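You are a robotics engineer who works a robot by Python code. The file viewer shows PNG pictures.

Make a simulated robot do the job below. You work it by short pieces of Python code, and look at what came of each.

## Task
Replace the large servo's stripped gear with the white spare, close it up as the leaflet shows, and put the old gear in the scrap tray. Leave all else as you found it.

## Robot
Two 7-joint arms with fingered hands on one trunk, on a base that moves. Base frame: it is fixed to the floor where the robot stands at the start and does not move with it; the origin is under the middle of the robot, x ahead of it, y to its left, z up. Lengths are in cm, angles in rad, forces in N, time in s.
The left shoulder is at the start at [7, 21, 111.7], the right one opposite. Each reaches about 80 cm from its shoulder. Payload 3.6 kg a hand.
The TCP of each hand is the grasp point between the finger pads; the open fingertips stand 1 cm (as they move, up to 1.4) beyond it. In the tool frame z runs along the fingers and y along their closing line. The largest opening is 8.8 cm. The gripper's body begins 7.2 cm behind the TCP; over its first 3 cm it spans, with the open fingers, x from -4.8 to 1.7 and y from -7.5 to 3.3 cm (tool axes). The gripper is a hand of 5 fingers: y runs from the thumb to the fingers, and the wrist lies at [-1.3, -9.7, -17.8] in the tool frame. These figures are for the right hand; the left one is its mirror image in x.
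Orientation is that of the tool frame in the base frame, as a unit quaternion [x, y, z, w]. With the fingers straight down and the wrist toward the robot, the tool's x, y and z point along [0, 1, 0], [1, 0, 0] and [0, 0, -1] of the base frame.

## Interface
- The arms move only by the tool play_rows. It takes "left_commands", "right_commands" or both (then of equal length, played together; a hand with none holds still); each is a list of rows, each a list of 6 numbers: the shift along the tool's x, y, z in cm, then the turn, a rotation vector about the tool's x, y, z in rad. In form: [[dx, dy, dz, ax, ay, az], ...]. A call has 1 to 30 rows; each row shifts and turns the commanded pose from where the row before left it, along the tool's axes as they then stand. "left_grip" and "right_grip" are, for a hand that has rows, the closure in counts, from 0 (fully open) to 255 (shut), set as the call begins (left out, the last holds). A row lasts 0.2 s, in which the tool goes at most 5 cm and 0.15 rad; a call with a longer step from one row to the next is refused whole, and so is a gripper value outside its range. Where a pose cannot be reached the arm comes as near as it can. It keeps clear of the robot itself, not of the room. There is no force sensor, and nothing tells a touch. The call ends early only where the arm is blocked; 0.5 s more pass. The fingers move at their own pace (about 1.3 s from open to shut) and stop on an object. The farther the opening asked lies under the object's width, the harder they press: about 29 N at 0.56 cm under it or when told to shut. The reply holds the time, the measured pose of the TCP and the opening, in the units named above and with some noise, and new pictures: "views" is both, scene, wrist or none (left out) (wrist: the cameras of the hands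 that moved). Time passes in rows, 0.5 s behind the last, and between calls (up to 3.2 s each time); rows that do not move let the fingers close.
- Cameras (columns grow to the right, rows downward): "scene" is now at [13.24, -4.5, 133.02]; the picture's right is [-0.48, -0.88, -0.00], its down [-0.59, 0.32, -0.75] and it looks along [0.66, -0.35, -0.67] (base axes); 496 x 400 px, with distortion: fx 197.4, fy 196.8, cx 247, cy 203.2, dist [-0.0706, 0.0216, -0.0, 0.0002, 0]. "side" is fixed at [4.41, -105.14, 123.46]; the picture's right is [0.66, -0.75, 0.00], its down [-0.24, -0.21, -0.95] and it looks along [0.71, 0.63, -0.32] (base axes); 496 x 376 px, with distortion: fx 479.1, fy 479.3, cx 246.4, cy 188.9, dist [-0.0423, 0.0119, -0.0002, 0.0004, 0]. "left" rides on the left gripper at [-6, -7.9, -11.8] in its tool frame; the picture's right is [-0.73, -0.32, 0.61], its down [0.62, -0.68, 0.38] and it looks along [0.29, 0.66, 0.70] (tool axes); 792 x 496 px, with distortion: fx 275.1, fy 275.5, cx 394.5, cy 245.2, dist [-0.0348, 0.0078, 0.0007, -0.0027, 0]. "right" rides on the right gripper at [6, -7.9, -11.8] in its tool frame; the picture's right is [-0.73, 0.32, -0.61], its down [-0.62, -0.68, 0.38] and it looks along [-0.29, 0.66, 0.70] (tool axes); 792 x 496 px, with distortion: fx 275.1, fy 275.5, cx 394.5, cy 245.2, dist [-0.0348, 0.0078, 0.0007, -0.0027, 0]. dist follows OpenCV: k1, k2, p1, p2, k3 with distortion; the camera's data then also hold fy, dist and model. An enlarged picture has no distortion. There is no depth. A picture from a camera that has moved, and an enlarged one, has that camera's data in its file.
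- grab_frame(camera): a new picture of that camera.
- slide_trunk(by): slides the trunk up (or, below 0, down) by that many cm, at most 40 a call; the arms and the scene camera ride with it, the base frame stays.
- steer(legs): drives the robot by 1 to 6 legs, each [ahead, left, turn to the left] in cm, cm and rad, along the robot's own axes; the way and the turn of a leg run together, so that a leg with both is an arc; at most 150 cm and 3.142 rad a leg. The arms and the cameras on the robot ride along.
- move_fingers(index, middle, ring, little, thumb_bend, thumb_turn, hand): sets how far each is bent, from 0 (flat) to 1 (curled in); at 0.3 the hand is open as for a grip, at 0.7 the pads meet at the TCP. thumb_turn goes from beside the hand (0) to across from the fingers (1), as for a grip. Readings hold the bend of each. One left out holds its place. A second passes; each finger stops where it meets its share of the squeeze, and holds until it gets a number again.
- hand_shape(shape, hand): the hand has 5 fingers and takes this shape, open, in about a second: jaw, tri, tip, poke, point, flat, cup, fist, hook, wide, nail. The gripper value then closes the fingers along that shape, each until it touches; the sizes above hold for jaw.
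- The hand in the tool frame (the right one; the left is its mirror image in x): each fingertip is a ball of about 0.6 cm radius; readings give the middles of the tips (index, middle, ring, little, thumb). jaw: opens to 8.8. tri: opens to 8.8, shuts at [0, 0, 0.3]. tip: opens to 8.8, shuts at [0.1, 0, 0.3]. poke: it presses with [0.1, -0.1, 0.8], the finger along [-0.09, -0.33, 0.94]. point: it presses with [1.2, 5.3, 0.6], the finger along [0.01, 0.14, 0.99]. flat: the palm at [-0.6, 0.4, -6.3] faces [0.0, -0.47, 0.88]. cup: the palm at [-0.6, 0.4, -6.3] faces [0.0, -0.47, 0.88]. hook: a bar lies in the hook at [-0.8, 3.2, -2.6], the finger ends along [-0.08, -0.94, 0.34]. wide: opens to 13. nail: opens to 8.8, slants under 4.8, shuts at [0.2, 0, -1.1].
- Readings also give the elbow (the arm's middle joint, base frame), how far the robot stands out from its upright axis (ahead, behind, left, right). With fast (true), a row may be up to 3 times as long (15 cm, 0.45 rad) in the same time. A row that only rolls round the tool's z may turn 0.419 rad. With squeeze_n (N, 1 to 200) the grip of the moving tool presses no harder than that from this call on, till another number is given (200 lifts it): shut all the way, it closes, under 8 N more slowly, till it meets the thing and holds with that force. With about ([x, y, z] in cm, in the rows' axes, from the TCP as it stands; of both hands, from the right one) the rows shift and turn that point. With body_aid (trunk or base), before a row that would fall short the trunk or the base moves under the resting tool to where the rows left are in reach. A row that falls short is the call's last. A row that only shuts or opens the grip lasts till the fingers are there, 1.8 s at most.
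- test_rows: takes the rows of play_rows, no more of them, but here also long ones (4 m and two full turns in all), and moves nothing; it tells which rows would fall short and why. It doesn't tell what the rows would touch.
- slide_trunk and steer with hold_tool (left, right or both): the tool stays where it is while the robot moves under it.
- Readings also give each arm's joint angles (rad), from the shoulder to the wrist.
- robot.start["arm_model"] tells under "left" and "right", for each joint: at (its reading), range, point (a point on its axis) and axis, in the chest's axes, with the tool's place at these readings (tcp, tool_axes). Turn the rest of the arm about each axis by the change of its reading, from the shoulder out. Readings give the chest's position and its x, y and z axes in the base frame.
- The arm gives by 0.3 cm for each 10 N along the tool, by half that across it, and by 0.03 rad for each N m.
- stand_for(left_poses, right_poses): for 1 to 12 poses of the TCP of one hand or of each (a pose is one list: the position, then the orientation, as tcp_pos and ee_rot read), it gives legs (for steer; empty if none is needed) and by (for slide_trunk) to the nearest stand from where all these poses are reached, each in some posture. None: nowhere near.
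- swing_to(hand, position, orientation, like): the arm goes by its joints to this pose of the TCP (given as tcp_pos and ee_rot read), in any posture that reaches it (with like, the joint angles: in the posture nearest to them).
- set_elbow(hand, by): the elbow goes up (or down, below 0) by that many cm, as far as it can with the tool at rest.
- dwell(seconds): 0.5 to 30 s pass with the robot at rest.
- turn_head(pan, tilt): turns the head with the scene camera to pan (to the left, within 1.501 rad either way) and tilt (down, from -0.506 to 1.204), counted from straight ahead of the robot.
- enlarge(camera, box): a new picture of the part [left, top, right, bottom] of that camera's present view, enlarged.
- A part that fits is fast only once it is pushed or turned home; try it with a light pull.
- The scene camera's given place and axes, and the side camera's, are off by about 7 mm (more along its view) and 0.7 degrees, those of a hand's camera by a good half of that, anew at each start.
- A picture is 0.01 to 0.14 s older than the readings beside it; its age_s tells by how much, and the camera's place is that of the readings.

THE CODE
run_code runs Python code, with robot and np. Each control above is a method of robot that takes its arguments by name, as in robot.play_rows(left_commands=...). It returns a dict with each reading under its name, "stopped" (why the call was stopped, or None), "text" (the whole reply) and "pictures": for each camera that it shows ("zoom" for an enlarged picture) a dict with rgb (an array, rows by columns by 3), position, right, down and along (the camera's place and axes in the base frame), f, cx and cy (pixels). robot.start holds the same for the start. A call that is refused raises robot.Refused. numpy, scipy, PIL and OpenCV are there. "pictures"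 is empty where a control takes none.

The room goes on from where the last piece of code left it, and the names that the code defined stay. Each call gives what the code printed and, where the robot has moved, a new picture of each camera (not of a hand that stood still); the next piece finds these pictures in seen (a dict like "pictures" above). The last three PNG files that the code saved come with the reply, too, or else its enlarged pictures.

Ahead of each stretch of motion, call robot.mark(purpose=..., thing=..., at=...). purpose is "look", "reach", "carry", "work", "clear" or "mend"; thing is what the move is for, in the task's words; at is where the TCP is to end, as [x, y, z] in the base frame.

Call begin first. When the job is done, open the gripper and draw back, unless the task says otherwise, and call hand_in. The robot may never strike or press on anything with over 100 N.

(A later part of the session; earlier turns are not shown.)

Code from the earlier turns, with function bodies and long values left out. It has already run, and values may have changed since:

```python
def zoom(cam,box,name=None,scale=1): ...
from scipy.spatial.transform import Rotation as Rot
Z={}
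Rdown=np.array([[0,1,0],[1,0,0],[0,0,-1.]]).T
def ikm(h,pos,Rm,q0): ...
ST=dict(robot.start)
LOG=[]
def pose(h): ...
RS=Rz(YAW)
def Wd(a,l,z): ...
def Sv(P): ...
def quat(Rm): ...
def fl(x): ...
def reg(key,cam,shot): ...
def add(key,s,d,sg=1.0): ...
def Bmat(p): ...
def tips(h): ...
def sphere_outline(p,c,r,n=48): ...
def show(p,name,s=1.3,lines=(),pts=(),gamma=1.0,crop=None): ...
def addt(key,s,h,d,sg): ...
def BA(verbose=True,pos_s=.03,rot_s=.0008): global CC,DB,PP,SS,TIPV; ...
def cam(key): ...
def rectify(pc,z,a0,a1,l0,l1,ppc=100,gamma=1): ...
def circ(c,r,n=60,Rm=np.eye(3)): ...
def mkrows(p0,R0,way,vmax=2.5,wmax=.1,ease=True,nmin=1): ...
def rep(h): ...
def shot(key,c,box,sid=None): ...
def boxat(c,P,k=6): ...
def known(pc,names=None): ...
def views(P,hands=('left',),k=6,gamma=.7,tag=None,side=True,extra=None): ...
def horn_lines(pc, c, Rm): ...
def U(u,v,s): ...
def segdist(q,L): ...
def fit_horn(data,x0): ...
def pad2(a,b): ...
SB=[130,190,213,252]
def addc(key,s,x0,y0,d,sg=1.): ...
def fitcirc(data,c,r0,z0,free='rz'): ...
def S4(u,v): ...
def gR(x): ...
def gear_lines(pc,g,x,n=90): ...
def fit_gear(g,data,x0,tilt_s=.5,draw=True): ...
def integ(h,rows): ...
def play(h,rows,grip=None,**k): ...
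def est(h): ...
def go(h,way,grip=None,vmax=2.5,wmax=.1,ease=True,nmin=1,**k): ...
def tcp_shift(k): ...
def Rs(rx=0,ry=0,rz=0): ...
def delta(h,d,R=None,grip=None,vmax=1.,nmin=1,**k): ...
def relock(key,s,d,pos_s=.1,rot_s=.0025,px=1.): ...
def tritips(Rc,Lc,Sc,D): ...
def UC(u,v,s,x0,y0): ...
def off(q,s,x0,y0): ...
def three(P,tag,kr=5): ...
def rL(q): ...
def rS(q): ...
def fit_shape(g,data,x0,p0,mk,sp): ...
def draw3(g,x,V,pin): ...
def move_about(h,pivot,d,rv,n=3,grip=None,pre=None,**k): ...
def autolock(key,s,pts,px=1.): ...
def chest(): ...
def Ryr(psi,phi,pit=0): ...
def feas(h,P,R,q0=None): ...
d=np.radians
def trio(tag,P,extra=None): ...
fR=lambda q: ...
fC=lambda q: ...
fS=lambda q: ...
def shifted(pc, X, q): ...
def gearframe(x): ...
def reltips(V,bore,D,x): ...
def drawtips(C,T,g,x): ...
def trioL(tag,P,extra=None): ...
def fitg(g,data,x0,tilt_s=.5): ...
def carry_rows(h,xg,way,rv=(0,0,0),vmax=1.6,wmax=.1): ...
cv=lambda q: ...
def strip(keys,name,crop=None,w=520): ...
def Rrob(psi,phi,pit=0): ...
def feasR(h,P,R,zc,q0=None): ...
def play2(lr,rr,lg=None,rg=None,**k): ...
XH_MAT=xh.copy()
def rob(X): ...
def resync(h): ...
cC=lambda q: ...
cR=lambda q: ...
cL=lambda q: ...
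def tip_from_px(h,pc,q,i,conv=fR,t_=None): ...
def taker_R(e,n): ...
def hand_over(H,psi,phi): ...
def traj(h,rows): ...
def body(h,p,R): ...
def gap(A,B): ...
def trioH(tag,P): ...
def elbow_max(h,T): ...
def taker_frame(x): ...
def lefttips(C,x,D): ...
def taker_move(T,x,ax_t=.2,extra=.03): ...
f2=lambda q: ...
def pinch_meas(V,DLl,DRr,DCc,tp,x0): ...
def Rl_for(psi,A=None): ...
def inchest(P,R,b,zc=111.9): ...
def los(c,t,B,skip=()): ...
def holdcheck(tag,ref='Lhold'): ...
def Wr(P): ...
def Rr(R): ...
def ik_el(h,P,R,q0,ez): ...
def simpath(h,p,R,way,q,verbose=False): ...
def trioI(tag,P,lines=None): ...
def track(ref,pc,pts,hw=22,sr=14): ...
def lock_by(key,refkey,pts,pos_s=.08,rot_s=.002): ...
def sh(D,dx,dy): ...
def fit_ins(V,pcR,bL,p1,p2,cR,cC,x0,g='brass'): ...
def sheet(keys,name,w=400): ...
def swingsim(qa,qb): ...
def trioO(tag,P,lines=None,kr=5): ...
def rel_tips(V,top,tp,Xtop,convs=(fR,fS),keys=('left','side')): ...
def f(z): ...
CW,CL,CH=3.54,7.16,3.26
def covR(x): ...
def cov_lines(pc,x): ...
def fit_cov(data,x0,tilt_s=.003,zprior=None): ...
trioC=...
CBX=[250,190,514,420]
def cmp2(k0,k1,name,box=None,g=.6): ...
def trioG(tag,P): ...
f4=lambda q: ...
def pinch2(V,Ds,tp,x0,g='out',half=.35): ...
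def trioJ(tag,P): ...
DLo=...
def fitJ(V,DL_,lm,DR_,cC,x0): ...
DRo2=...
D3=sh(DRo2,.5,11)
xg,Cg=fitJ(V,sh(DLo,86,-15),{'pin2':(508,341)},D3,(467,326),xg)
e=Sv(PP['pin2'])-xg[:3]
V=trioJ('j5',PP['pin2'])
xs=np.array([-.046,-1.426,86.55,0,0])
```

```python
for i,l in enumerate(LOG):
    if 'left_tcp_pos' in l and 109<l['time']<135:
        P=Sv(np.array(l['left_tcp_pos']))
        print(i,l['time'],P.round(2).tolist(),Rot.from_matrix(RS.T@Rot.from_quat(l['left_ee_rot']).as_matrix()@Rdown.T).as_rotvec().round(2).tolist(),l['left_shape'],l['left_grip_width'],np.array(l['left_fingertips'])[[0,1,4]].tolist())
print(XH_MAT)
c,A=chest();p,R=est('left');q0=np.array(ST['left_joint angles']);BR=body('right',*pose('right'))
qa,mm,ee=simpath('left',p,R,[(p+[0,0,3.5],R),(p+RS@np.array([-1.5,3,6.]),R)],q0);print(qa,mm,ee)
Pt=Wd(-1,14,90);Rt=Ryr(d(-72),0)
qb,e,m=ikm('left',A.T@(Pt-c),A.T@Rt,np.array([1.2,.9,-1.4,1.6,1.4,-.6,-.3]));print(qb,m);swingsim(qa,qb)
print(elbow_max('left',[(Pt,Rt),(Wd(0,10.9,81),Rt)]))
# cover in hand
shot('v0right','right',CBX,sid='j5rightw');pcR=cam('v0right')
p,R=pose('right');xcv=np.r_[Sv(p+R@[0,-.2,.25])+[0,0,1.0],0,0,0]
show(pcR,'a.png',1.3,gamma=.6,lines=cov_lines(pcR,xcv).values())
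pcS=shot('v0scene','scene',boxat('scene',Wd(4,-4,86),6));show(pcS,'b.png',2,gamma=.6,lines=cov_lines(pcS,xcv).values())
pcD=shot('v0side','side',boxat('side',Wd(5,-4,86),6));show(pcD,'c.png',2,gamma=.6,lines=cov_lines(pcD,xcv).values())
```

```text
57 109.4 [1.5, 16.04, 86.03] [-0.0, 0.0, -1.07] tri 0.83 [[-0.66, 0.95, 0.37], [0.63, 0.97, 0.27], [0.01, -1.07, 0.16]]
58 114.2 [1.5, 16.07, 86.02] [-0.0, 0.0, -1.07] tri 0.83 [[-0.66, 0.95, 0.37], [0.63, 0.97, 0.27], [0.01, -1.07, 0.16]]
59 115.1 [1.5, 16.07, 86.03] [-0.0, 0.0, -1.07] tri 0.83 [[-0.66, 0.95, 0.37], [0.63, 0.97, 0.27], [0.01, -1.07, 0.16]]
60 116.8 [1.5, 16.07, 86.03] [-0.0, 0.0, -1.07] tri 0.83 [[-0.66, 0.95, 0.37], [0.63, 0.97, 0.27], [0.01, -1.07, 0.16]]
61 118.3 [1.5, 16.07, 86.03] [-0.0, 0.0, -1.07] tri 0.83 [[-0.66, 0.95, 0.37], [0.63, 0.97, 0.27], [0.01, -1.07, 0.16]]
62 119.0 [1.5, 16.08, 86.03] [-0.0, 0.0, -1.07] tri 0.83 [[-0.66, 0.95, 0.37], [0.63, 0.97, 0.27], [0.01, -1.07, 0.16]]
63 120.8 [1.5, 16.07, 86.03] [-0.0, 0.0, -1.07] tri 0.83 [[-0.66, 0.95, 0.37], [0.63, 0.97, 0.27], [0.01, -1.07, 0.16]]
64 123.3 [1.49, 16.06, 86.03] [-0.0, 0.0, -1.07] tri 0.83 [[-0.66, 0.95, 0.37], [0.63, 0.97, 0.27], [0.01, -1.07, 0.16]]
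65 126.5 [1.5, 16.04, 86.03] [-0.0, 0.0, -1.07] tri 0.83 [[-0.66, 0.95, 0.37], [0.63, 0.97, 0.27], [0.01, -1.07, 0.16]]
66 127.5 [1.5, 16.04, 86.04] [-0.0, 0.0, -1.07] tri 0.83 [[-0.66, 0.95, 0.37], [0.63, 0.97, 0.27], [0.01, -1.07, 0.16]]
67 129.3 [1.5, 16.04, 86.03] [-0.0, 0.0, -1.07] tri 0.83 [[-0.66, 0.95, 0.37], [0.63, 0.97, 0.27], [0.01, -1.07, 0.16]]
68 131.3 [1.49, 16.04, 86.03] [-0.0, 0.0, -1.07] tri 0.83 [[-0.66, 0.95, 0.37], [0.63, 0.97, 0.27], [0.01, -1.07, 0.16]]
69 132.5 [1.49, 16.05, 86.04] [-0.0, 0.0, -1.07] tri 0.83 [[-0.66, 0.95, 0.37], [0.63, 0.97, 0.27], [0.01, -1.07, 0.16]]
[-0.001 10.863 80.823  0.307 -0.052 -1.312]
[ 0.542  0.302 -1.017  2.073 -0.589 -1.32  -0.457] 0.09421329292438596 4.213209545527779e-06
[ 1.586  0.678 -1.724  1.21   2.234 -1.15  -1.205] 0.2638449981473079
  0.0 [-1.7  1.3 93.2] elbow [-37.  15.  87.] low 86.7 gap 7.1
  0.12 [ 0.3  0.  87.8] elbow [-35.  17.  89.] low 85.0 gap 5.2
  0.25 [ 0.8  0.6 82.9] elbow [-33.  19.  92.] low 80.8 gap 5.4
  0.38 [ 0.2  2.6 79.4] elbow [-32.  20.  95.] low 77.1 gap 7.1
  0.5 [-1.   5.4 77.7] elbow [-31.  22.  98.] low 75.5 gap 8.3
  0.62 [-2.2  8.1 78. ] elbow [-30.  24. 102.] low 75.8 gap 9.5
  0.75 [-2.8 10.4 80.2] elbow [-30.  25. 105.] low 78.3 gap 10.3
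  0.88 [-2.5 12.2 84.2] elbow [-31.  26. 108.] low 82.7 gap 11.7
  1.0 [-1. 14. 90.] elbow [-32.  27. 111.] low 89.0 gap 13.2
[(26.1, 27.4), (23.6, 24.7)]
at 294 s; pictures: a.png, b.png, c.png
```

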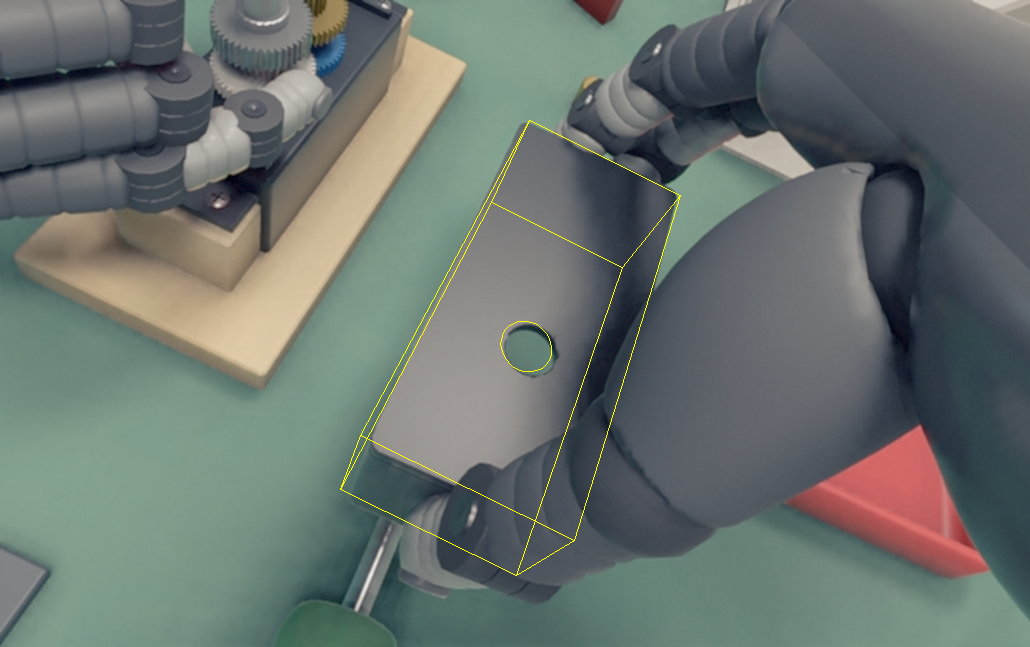

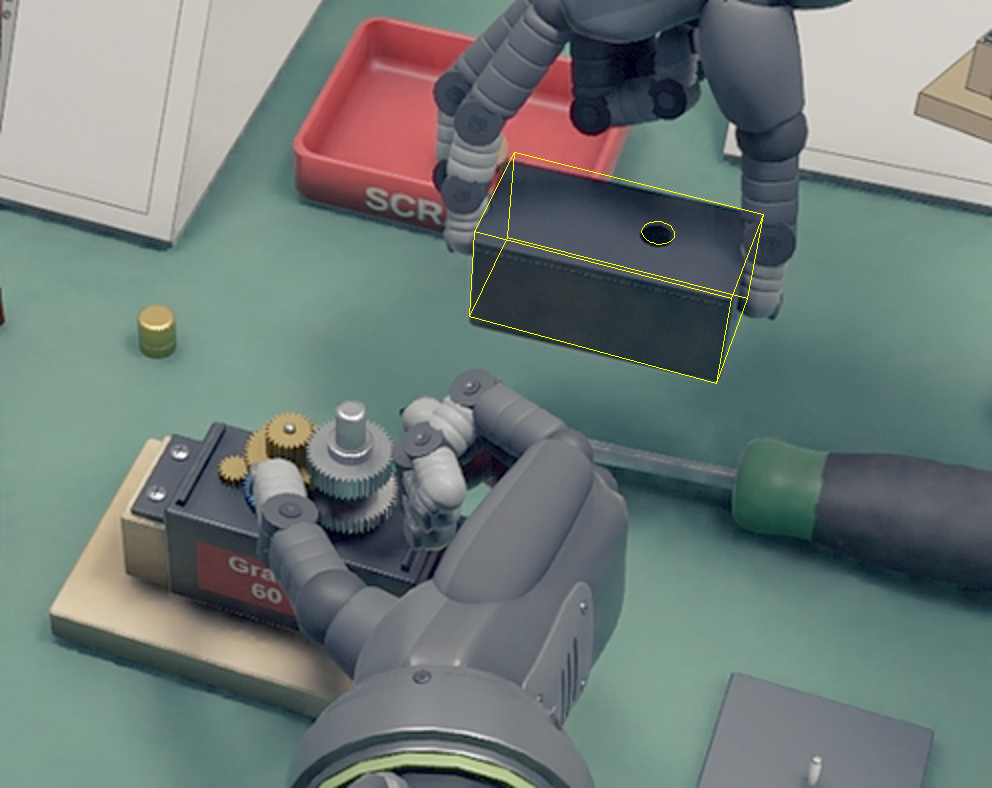

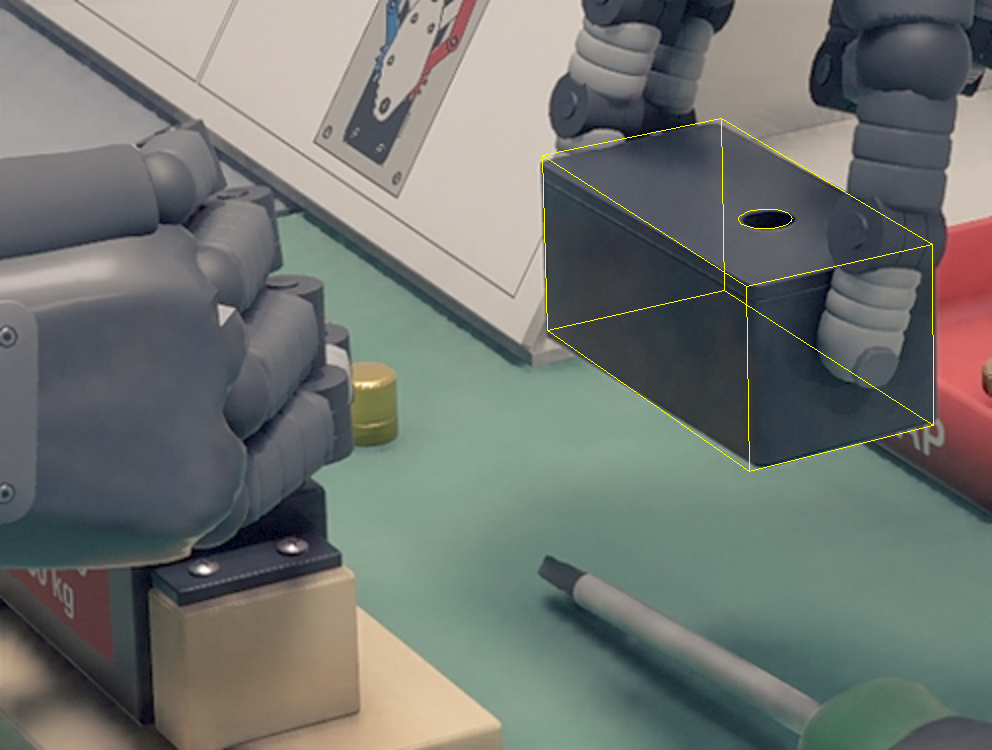

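```python
xcv,Cv=fit_cov([(pcR,fR,{'c':(530,349),'tF':[(505,165),(400,380)],'tL':[(535,126),(660,183)],'tB':[(676,220),(664,260)],'tR':[(385,453),(440,480)],'bR':[(355,503),(385,518)]},{},.1,1.2),
 (pcS,f2,{'c':(658,233),'tB':[(540,164),(720,207)],'tF':[(500,243),(700,291)],'bF':[(490,329),(700,377)],'vFL':[(473,260),(471,310)],'tR':[(752,240),(738,280)]},{'scrBL':(180,452),'scrFL':(157,492)},.3,1.),
 (pcD,f2,{'c':(765,219),'tF':[(570,175),(720,271)],'tL':[(640,138),(700,124)],'tB':[(750,135),(830,183)],'tR':[(780,281),(825,270)],'bF':[(570,346),(730,455)],'bR':[(780,463),(900,433)],'vFL':[(543,200),(547,310)],'vBR':[(933,270),(934,400)]},{'scrFR':(203,567),'scrBR':(292,546)},.1,1.)],xcv,tilt_s=1)
for pc,nm,s in zip(Cv,'abc',(1.3,2,2)): show(pc,nm+'.png',s,gamma=.6,lines=cov_lines(pc,xcv).values())
p,R=est('left')
for Pw,yw in (((-7,10,91),-45),((-6,12,91),-55),((-5,14,91),-60)):
    Rw=RS@Rl_for(d(yw));way=[(p+[0,0,3.3],R),(Wd(*Pw),Rw)]
    qa,mm,ee=simpath('left',p,R,way,q0);print(Pw,yw,qa.round(2),round(mm,2),robot.test_rows(left_commands=mkrows(p,R,way,vmax=2.2))['text'].split('\n')[0])
    print('  gap at mount',gap(body('left',Wd(*Pw),Rw),body('right',Wd(0,-.2,90),Ryr(d(90),d(22)))))
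    qq,mm,ee=simpath('left',Wd(*Pw),Rw,[(Wd(-3,14,91),Ryr(d(-72),d(40))),(Wd(0,11.5,87),Ryr(d(-77),0)),(Wd(0,10.9,81),Ryr(d(-77),0))],qa,Pw[1]==12);print('  on to horn',qq.round(2),mm,ee)
```

```text
cover top [ 8.521 -5.997 89.192] rot [-0.004 -0.009  0.011] rms 0.74 sd [0.032 0.048 0.03  0.004 0.008 0.005] 
 cam shifts [[-0.03, 0.05, -0.11], [0.16, -0.03, -0.03], [0.0, -0.08, 0.03]]
(-7, 10, 91) -45 [ 0.4   0.75 -0.93  2.3  -0.47 -1.06 -0.31] 0.14 every row is in reach
  gap at mount 4.826479281699761
  on to horn [ 1.12  0.5  -1.12  1.06  1.73 -1.33 -1.26] 2.220446049250313e-16 2.259115704614035e-05
(-6, 12, 91) -55 [ 0.43  0.93 -0.89  2.26 -0.34 -0.76 -0.25] 0.14 every row is in reach
  gap at mount 5.528969919159707
[53. 16. 91.] [ 0.53  0.98 -0.93  2.26 -0.11 -0.75 -0.3 ] 0.0 [18. 45. 96.]
[54. 16. 91.] [ 0.64  1.02 -0.96  2.24  0.12 -0.72 -0.36] 0.0 [19. 46. 98.]
[54. 17. 91.] [ 0.75  1.05 -1.01  2.2   0.38 -0.68 -0.44] 0.0 [ 20.  47. 100.]
[55. 17. 91.] [ 0.86  1.06 -1.06  2.14  0.64 -0.66 -0.57] 0.0 [ 21.  47. 101.]
[55. 17. 91.] [ 0.94  1.06 -1.09  2.07  0.92 -0.66 -0.72] 0.0 [ 22.  47. 102.]
[56. 17. 91.] [ 1.    1.04 -1.09  1.98  1.19 -0.71 -0.89] 0.0 [ 23.  46. 103.]
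[56. 17. 91.] [ 1.04  1.   -1.08  1.89  1.39 -0.79 -1.02] 0.0 [ 24.  46. 103.]
[57. 16. 90.] [ 1.08  0.93 -1.09  1.79  1.48 -0.9  -1.05] 0.0 [ 26.  44. 103.]
[57. 16. 90.] [ 1.11  0.87 -1.1   1.69  1.57 -1.   -1.08] 0.0 [ 27.  43. 103.]
[57. 15. 89.] [ 1.14  0.79 -1.11  1.57  1.64 -1.1  -1.1 ] 0.0 [ 29.  41. 103.]
[58. 15. 88.] [ 1.17  0.72 -1.12  1.44  1.7  -1.2  -1.12] 0.0 [ 31.  39. 103.]
[58. 14. 88.] [ 1.2   0.63 -1.13  1.28  1.75 -1.3  -1.15] 0.0 [ 32.  37. 103.]
[58. 14. 87.] [ 1.22  0.55 -1.15  1.13  1.79 -1.39 -1.18] 0.0 [ 33.  35. 103.]
[58. 14. 84.] [ 1.18  0.53 -1.16  1.1   1.78 -1.35 -1.22] 0.0 [ 33.  35. 102.]
[58. 13. 81.] [ 1.14  0.51 -1.17  1.06  1.77 -1.31 -1.26] 0.0 [ 33.  34. 101.]
  on to horn [ 1.14  0.51 -1.17  1.06  1.77 -1.31 -1.26] 0.02636182759408512 2.4757649430350843e-05
(-5, 14, 91) -60 [ 0.45  1.01 -0.87  2.19 -0.28 -0.57 -0.23] 0.14 every row is in reach
  gap at mount 6.337792481103355
  on to horn [ 1.18  0.52 -1.25  1.06  1.84 -1.27 -1.27] 0.06691042171781691 2.6631653622040796e-05
at 294 s; pictures: scene, side, a.png, b.png, c.png
```

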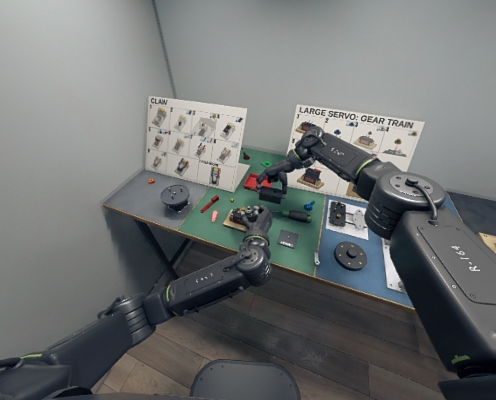

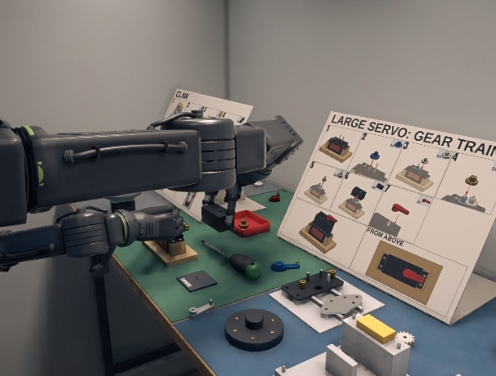

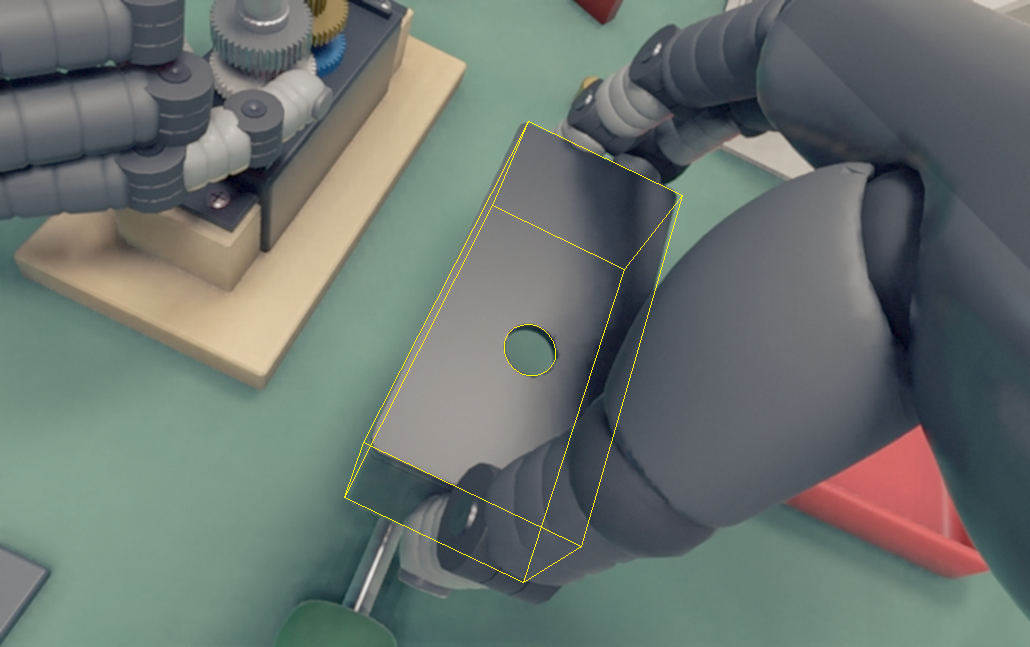

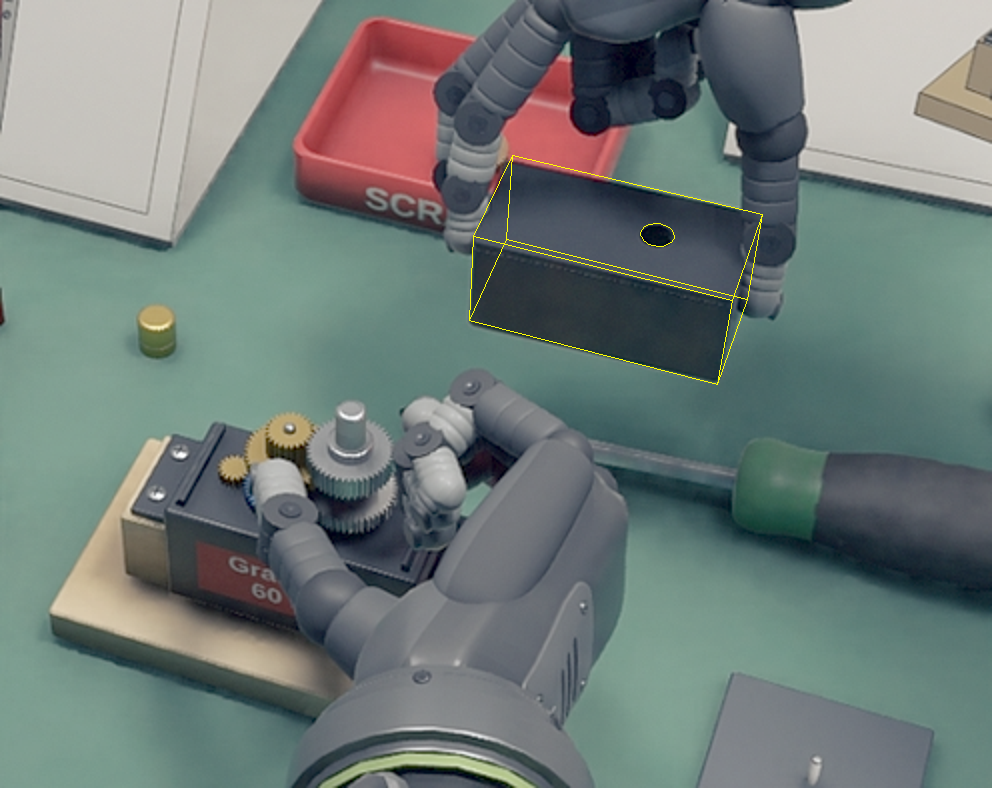

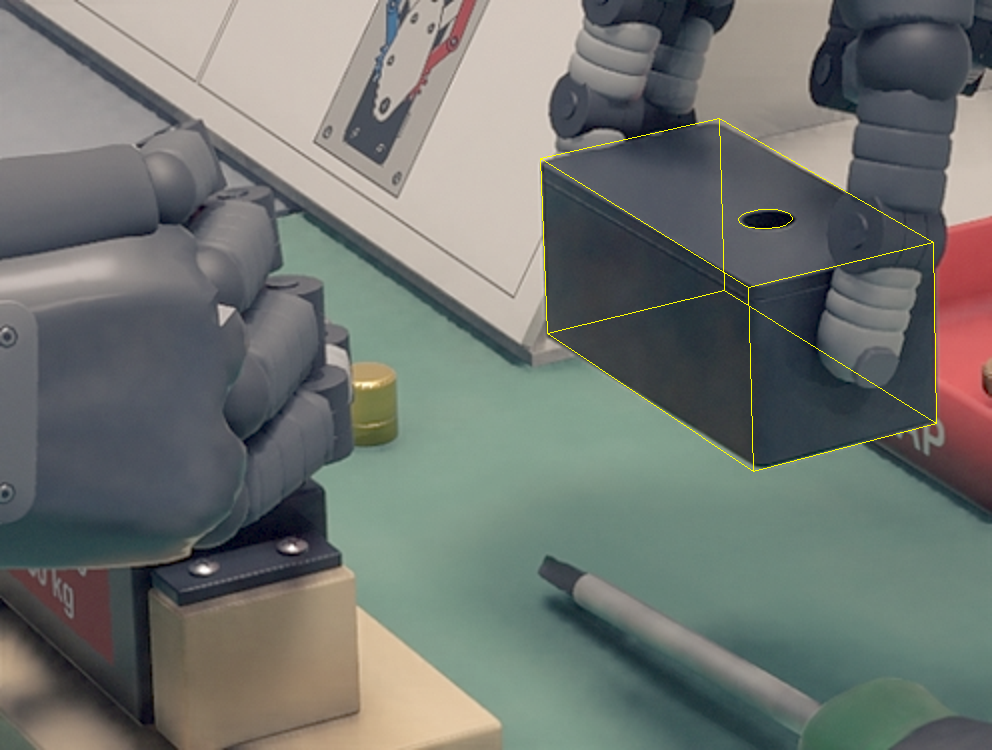

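```python
import inspect
for h in ('left','right'): rep(h)
print(xcv, CBX, SB)
o=trioC('n0',xcv)
```

```text
left t 293.7 tcp [-0.156 -1.661 87.24 ] rot [ 1.376 -0.447 -0.571] w 3.26 q [0.492, 0.234, -1.094, 1.878, -0.742, -1.225, -0.307]
   tips [[0.04, 2.23, 0.29], [0.71, -0.28, -3.96], [2.12, -0.63, -4.71], [3.0, -0.69, -5.18], [0.02, -2.31, 0.3]] [0.54, 0.93, 0.95, 0.96, 0.56, 1.0]
   tipsS [[1.78, -2.81, 87.16], [-2.7, -4.51, 88.54], [-1.79, 0.0, 87.29]]
right t 293.7 tcp [ 8.592 -5.76  88.42 ] rot [0.297 0.298 1.549] w 6.82 q [1.487, 0.206, -1.696, 0.576, -0.752, 1.314, 2.217]
   tips [[0.64, 3.78, 0.32], [-0.72, 3.8, 0.37], [-2.15, -0.4, -5.56], [-3.09, -0.5, -5.98], [-0.08, -4.31, 0.25]] [0.41, 0.41, 1.0, 1.0, 0.37, 0.99]
   tipsS [[7.88, -1.98, 88.36], [9.13, -1.96, 87.81], [8.57, -10.07, 88.16]]
[ 8.521 -5.997 89.192 -0.004 -0.009  0.011] [250, 190, 514, 420] [130, 190, 213, 252]
at 294 s; pictures: a.png, b.png, c.png
```

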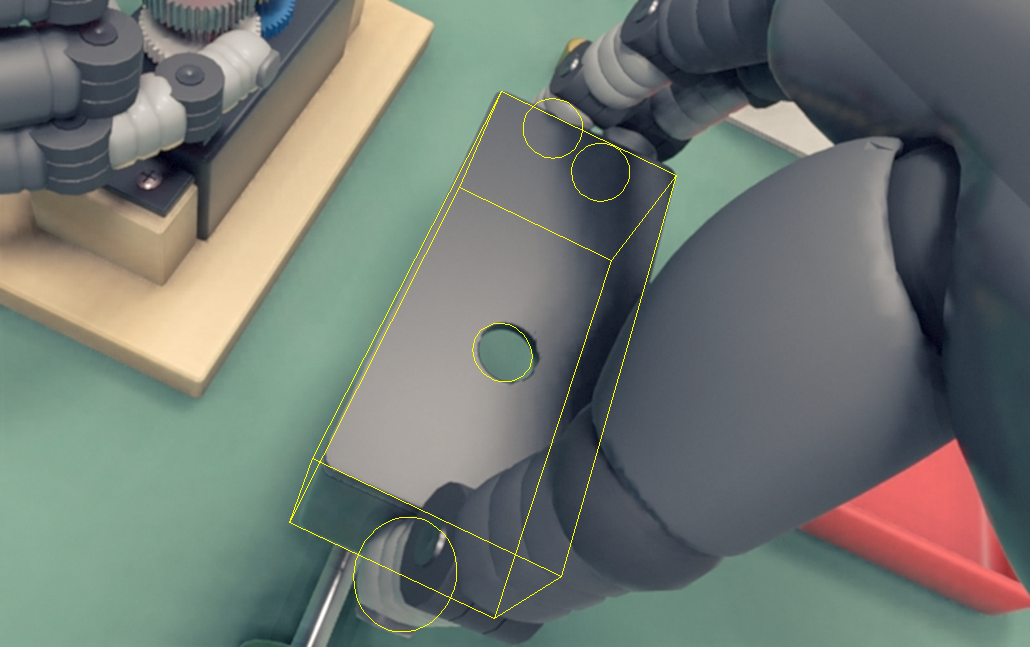

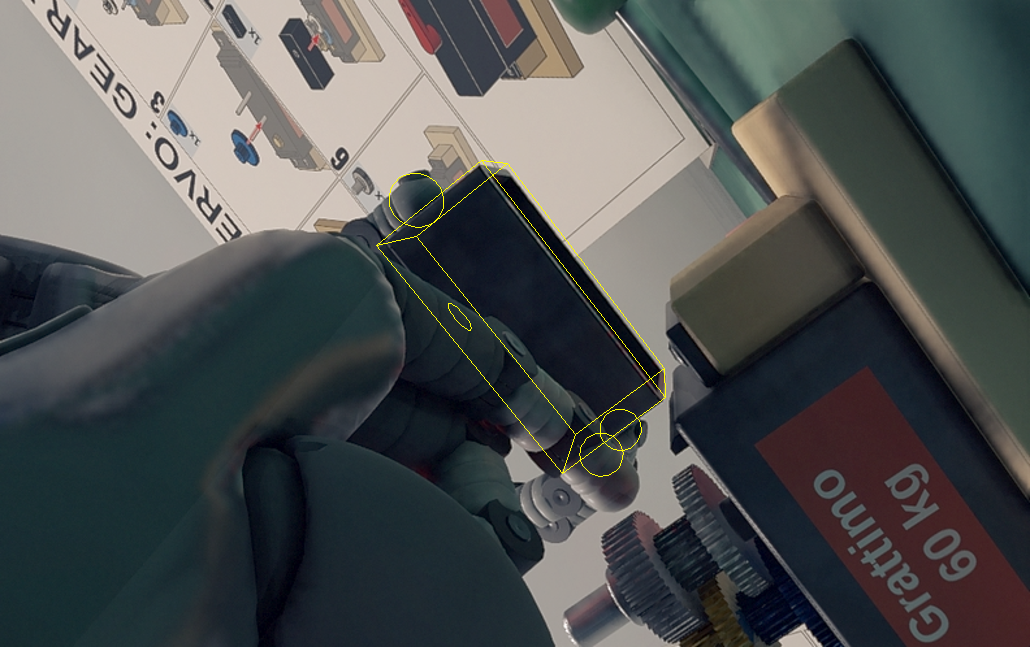

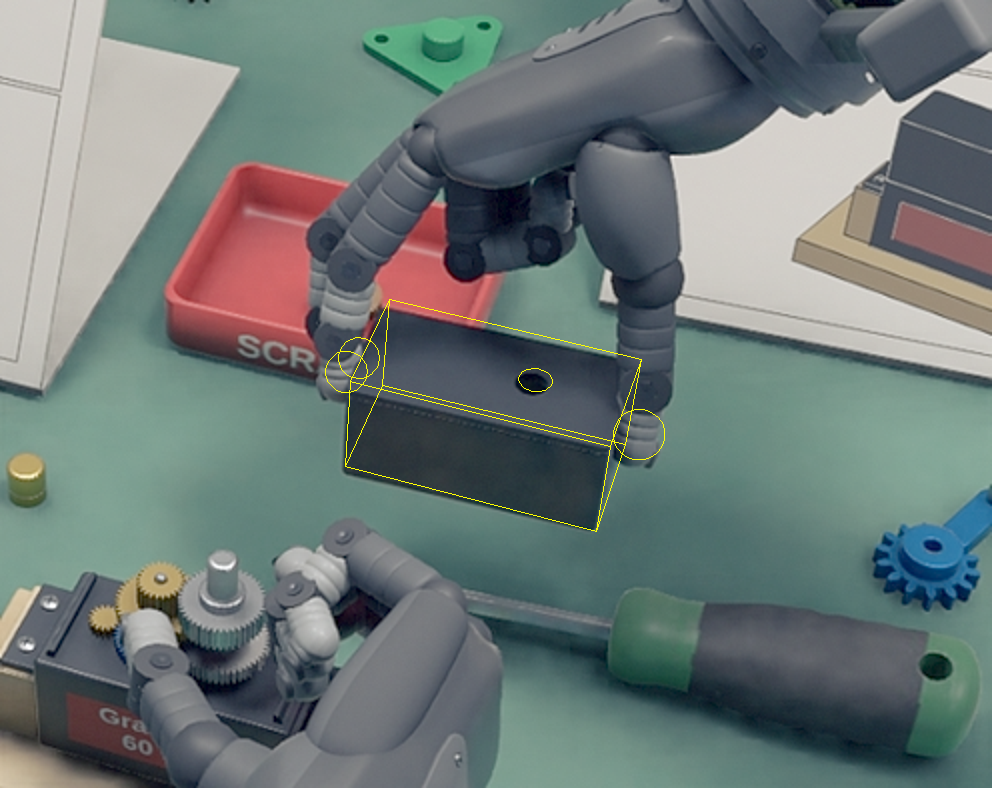

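```python
p,R=est('left')
way=[(p+np.array([0,0,3.3]),R),(Wd(-6,12,91),RS@Rl_for(d(-55)))]
rows=mkrows(p,R,way,vmax=2.0,wmax=.1)
print(len(rows));print(robot.test_rows(left_commands=rows)['text'])
robot.mark(purpose='clear',thing='output gear',at=fl(Wd(-6,12,91)))
r=play('left',rows)
o=trioC('n1',xcv,P=Wd(2,-2,86))
```

```text
12
every row is in reach
left fingertips at the last pose, as now bent (base frame): [[59.1, -21.2, 90.8], [54.4, -20.1, 92.3], [53.8, -20.1, 93.8], [53.5, -20.1, 94.7], [57.6, -16.8, 91.0]]
left t 296.7 tcp [-6.126 12.037 91.09 ] rot [ 1.314 -0.648 -0.806] w 3.24 q [0.297, 0.857, -0.733, 2.271, -0.276, -0.738, -0.403]
   tips [[0.04, 2.23, 0.29], [0.71, -0.28, -3.96], [2.12, -0.63, -4.71], [3.08, -0.73, -5.17], [0.02, -2.31, 0.3]] [0.54, 0.93, 0.95, 0.96, 0.56, 1.0]
   tipsS [[-4.6, 10.39, 91.01], [-9.36, 10.03, 92.41], [-7.22, 14.09, 91.14]]
   meas-cmd [-0.123 -0.028  0.035 -0.008 -0.001  0.005] mean [-0.032 -0.076 -0.017 -0.002 -0.002 -0.001]
at 297 s; pictures: scene, left, side, a.png, b.png, c.png
```

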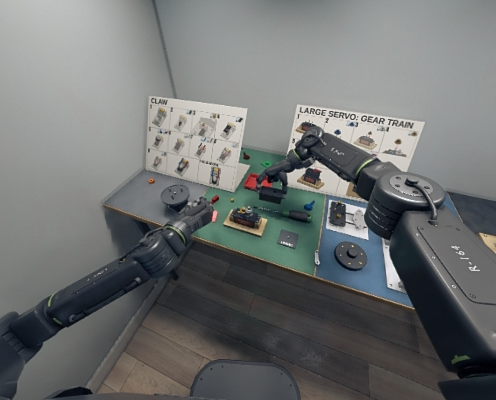

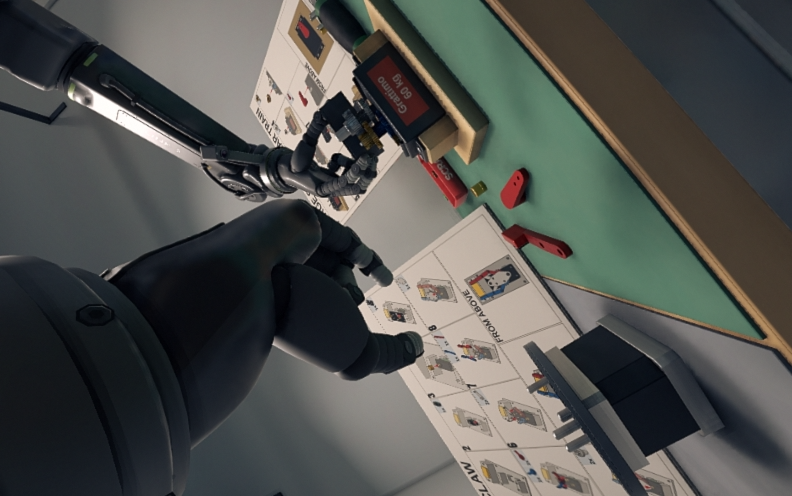

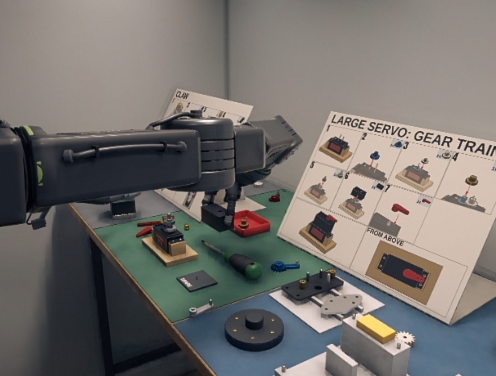

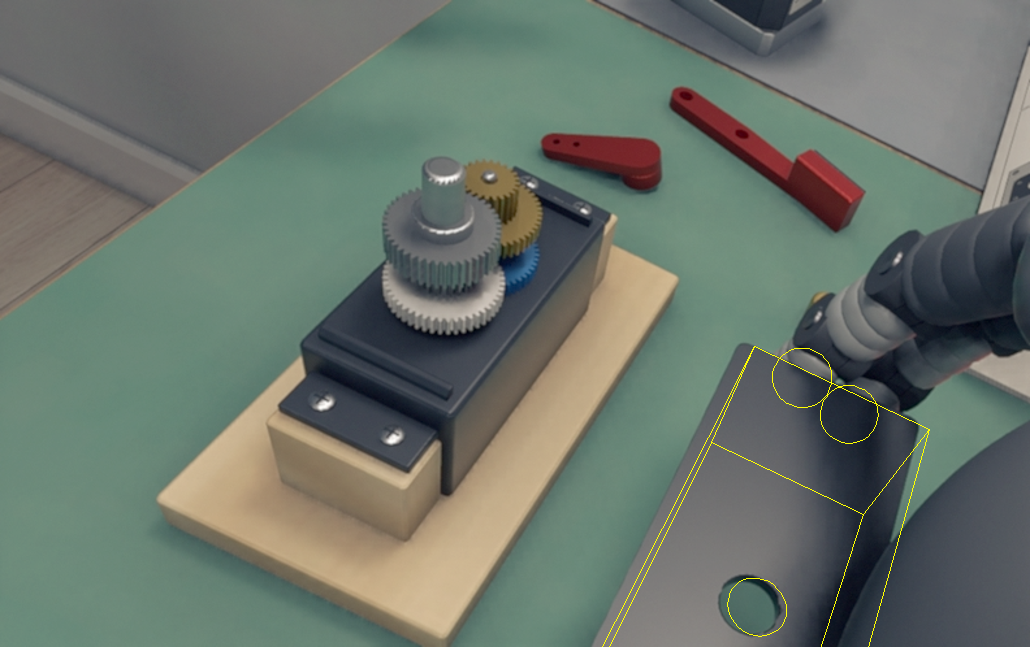

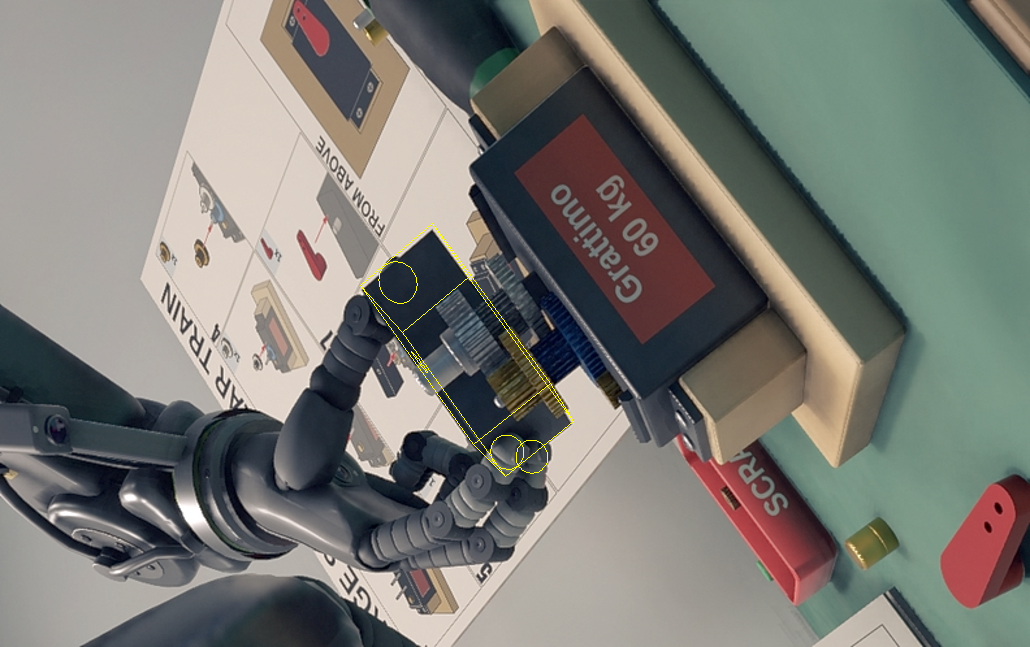

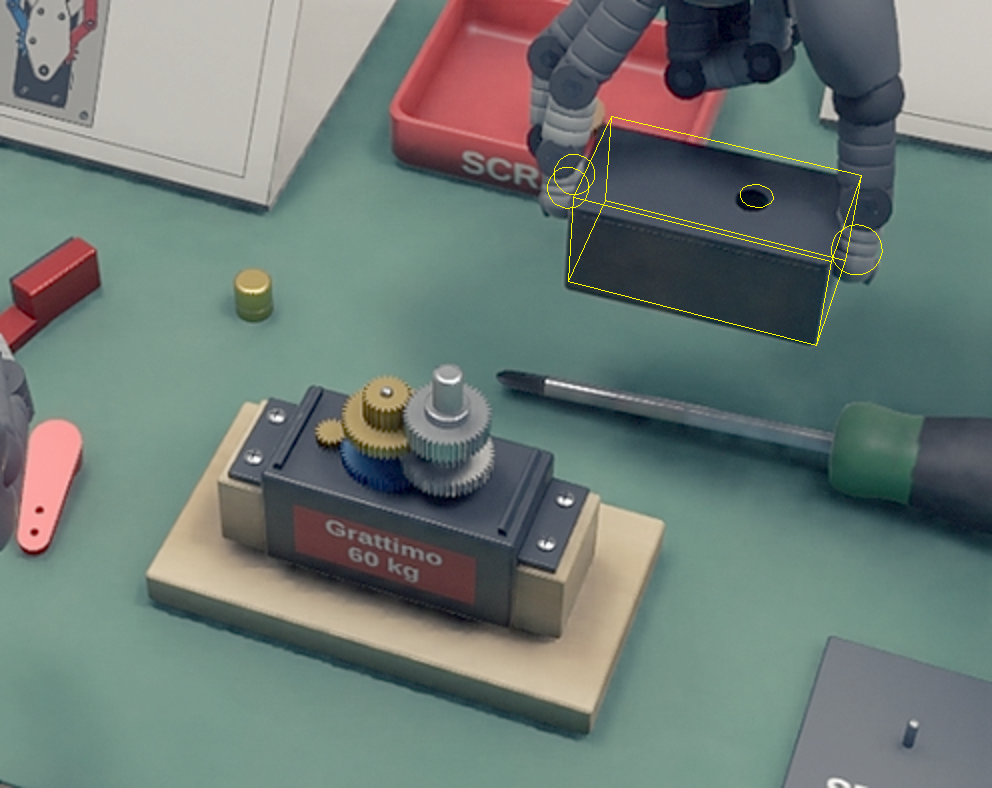

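```python
way=[(6.3,-4.6,92.6),(1.5,-1.3,92.7),(-0.045,-0.34,92.4)]
rows=carry_rows('right',xcv,way,rv=(0.004,0.009,-0.011),vmax=1.6)
print(len(rows));print(robot.test_rows(right_commands=rows)['text'])
p,R=est('right')
print(CW,CL,CH)
print(sorted(PP.keys()))
```

```text
10
every row is in reach
right fingertips at the last pose, as now bent (base frame): [[60.7, -28.6, 91.6], [62.0, -28.9, 91.1], [64.3, -33.9, 95.9], [65.3, -34.3, 95.9], [59.4, -36.4, 91.3]]
3.54 7.16 3.26
['bluehole', 'bluepin', 'brass', 'brd_BL', 'brd_BR', 'brd_FL', 'brd_FR', 'brd_FRb', 'claw_c', 'cov_BL', 'cov_BR', 'cov_FL', 'cov_FR', 'grn', 'hole1', 'hole2', 'leaf_c', 'mat_c', 'motor', 'pad_BL', 'pad_BR', 'pad_FL', 'pad_FR', 'pin1', 'pin2', 'redhole', 'scrBL', 'scrBR', 'scrFL', 'scrFR', 'sdhole', 'seamBR', 'seamFL', 'seamFR', 'shaft', 'shaft2', 'spare', 'white_c']
at 297 s; pictures: scene, side
```

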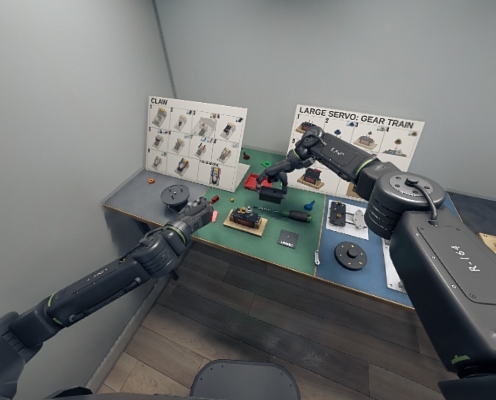

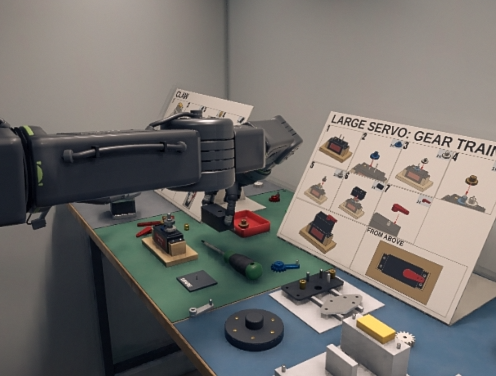

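```python
Z['Ch3']=zoom('right',CBX)
p0,R0=pose('right')
robot.mark(purpose='carry',thing='cover',at=fl(p0+RS@(np.array(way[-1])-xcv[:3])))
r=play('right',rows)
Z['Ch4']=zoom('right',CBX)
xc1=np.r_[way[-1],0,0,0]
o=trioC('n2',xc1,P=Wd(0,-0.5,88))
```

```text
right t 299.9 tcp [-0.209 -0.068 91.71 ] rot [0.31  0.296 1.541] w 6.82 q [1.592, 0.325, -1.745, 1.152, -0.813, 1.018, 2.592]
   tips [[0.76, 3.73, 0.27], [-0.7, 3.82, 0.33], [-2.15, -0.4, -5.56], [-3.09, -0.5, -5.98], [-0.08, -4.31, 0.25]] [0.41, 0.41, 1.0, 1.0, 0.37, 0.99]
   tipsS [[-0.98, 3.67, 91.77], [0.35, 3.75, 91.17], [-0.27, -4.38, 91.42]]
   meas-cmd [-0.024  0.388  0.024  0.002 -0.004  0.   ] mean [ 0.088  0.187 -0.067 -0.001  0.001 -0.002]
at 300 s; pictures: scene, right, side, a.png, b.png, c.png
```

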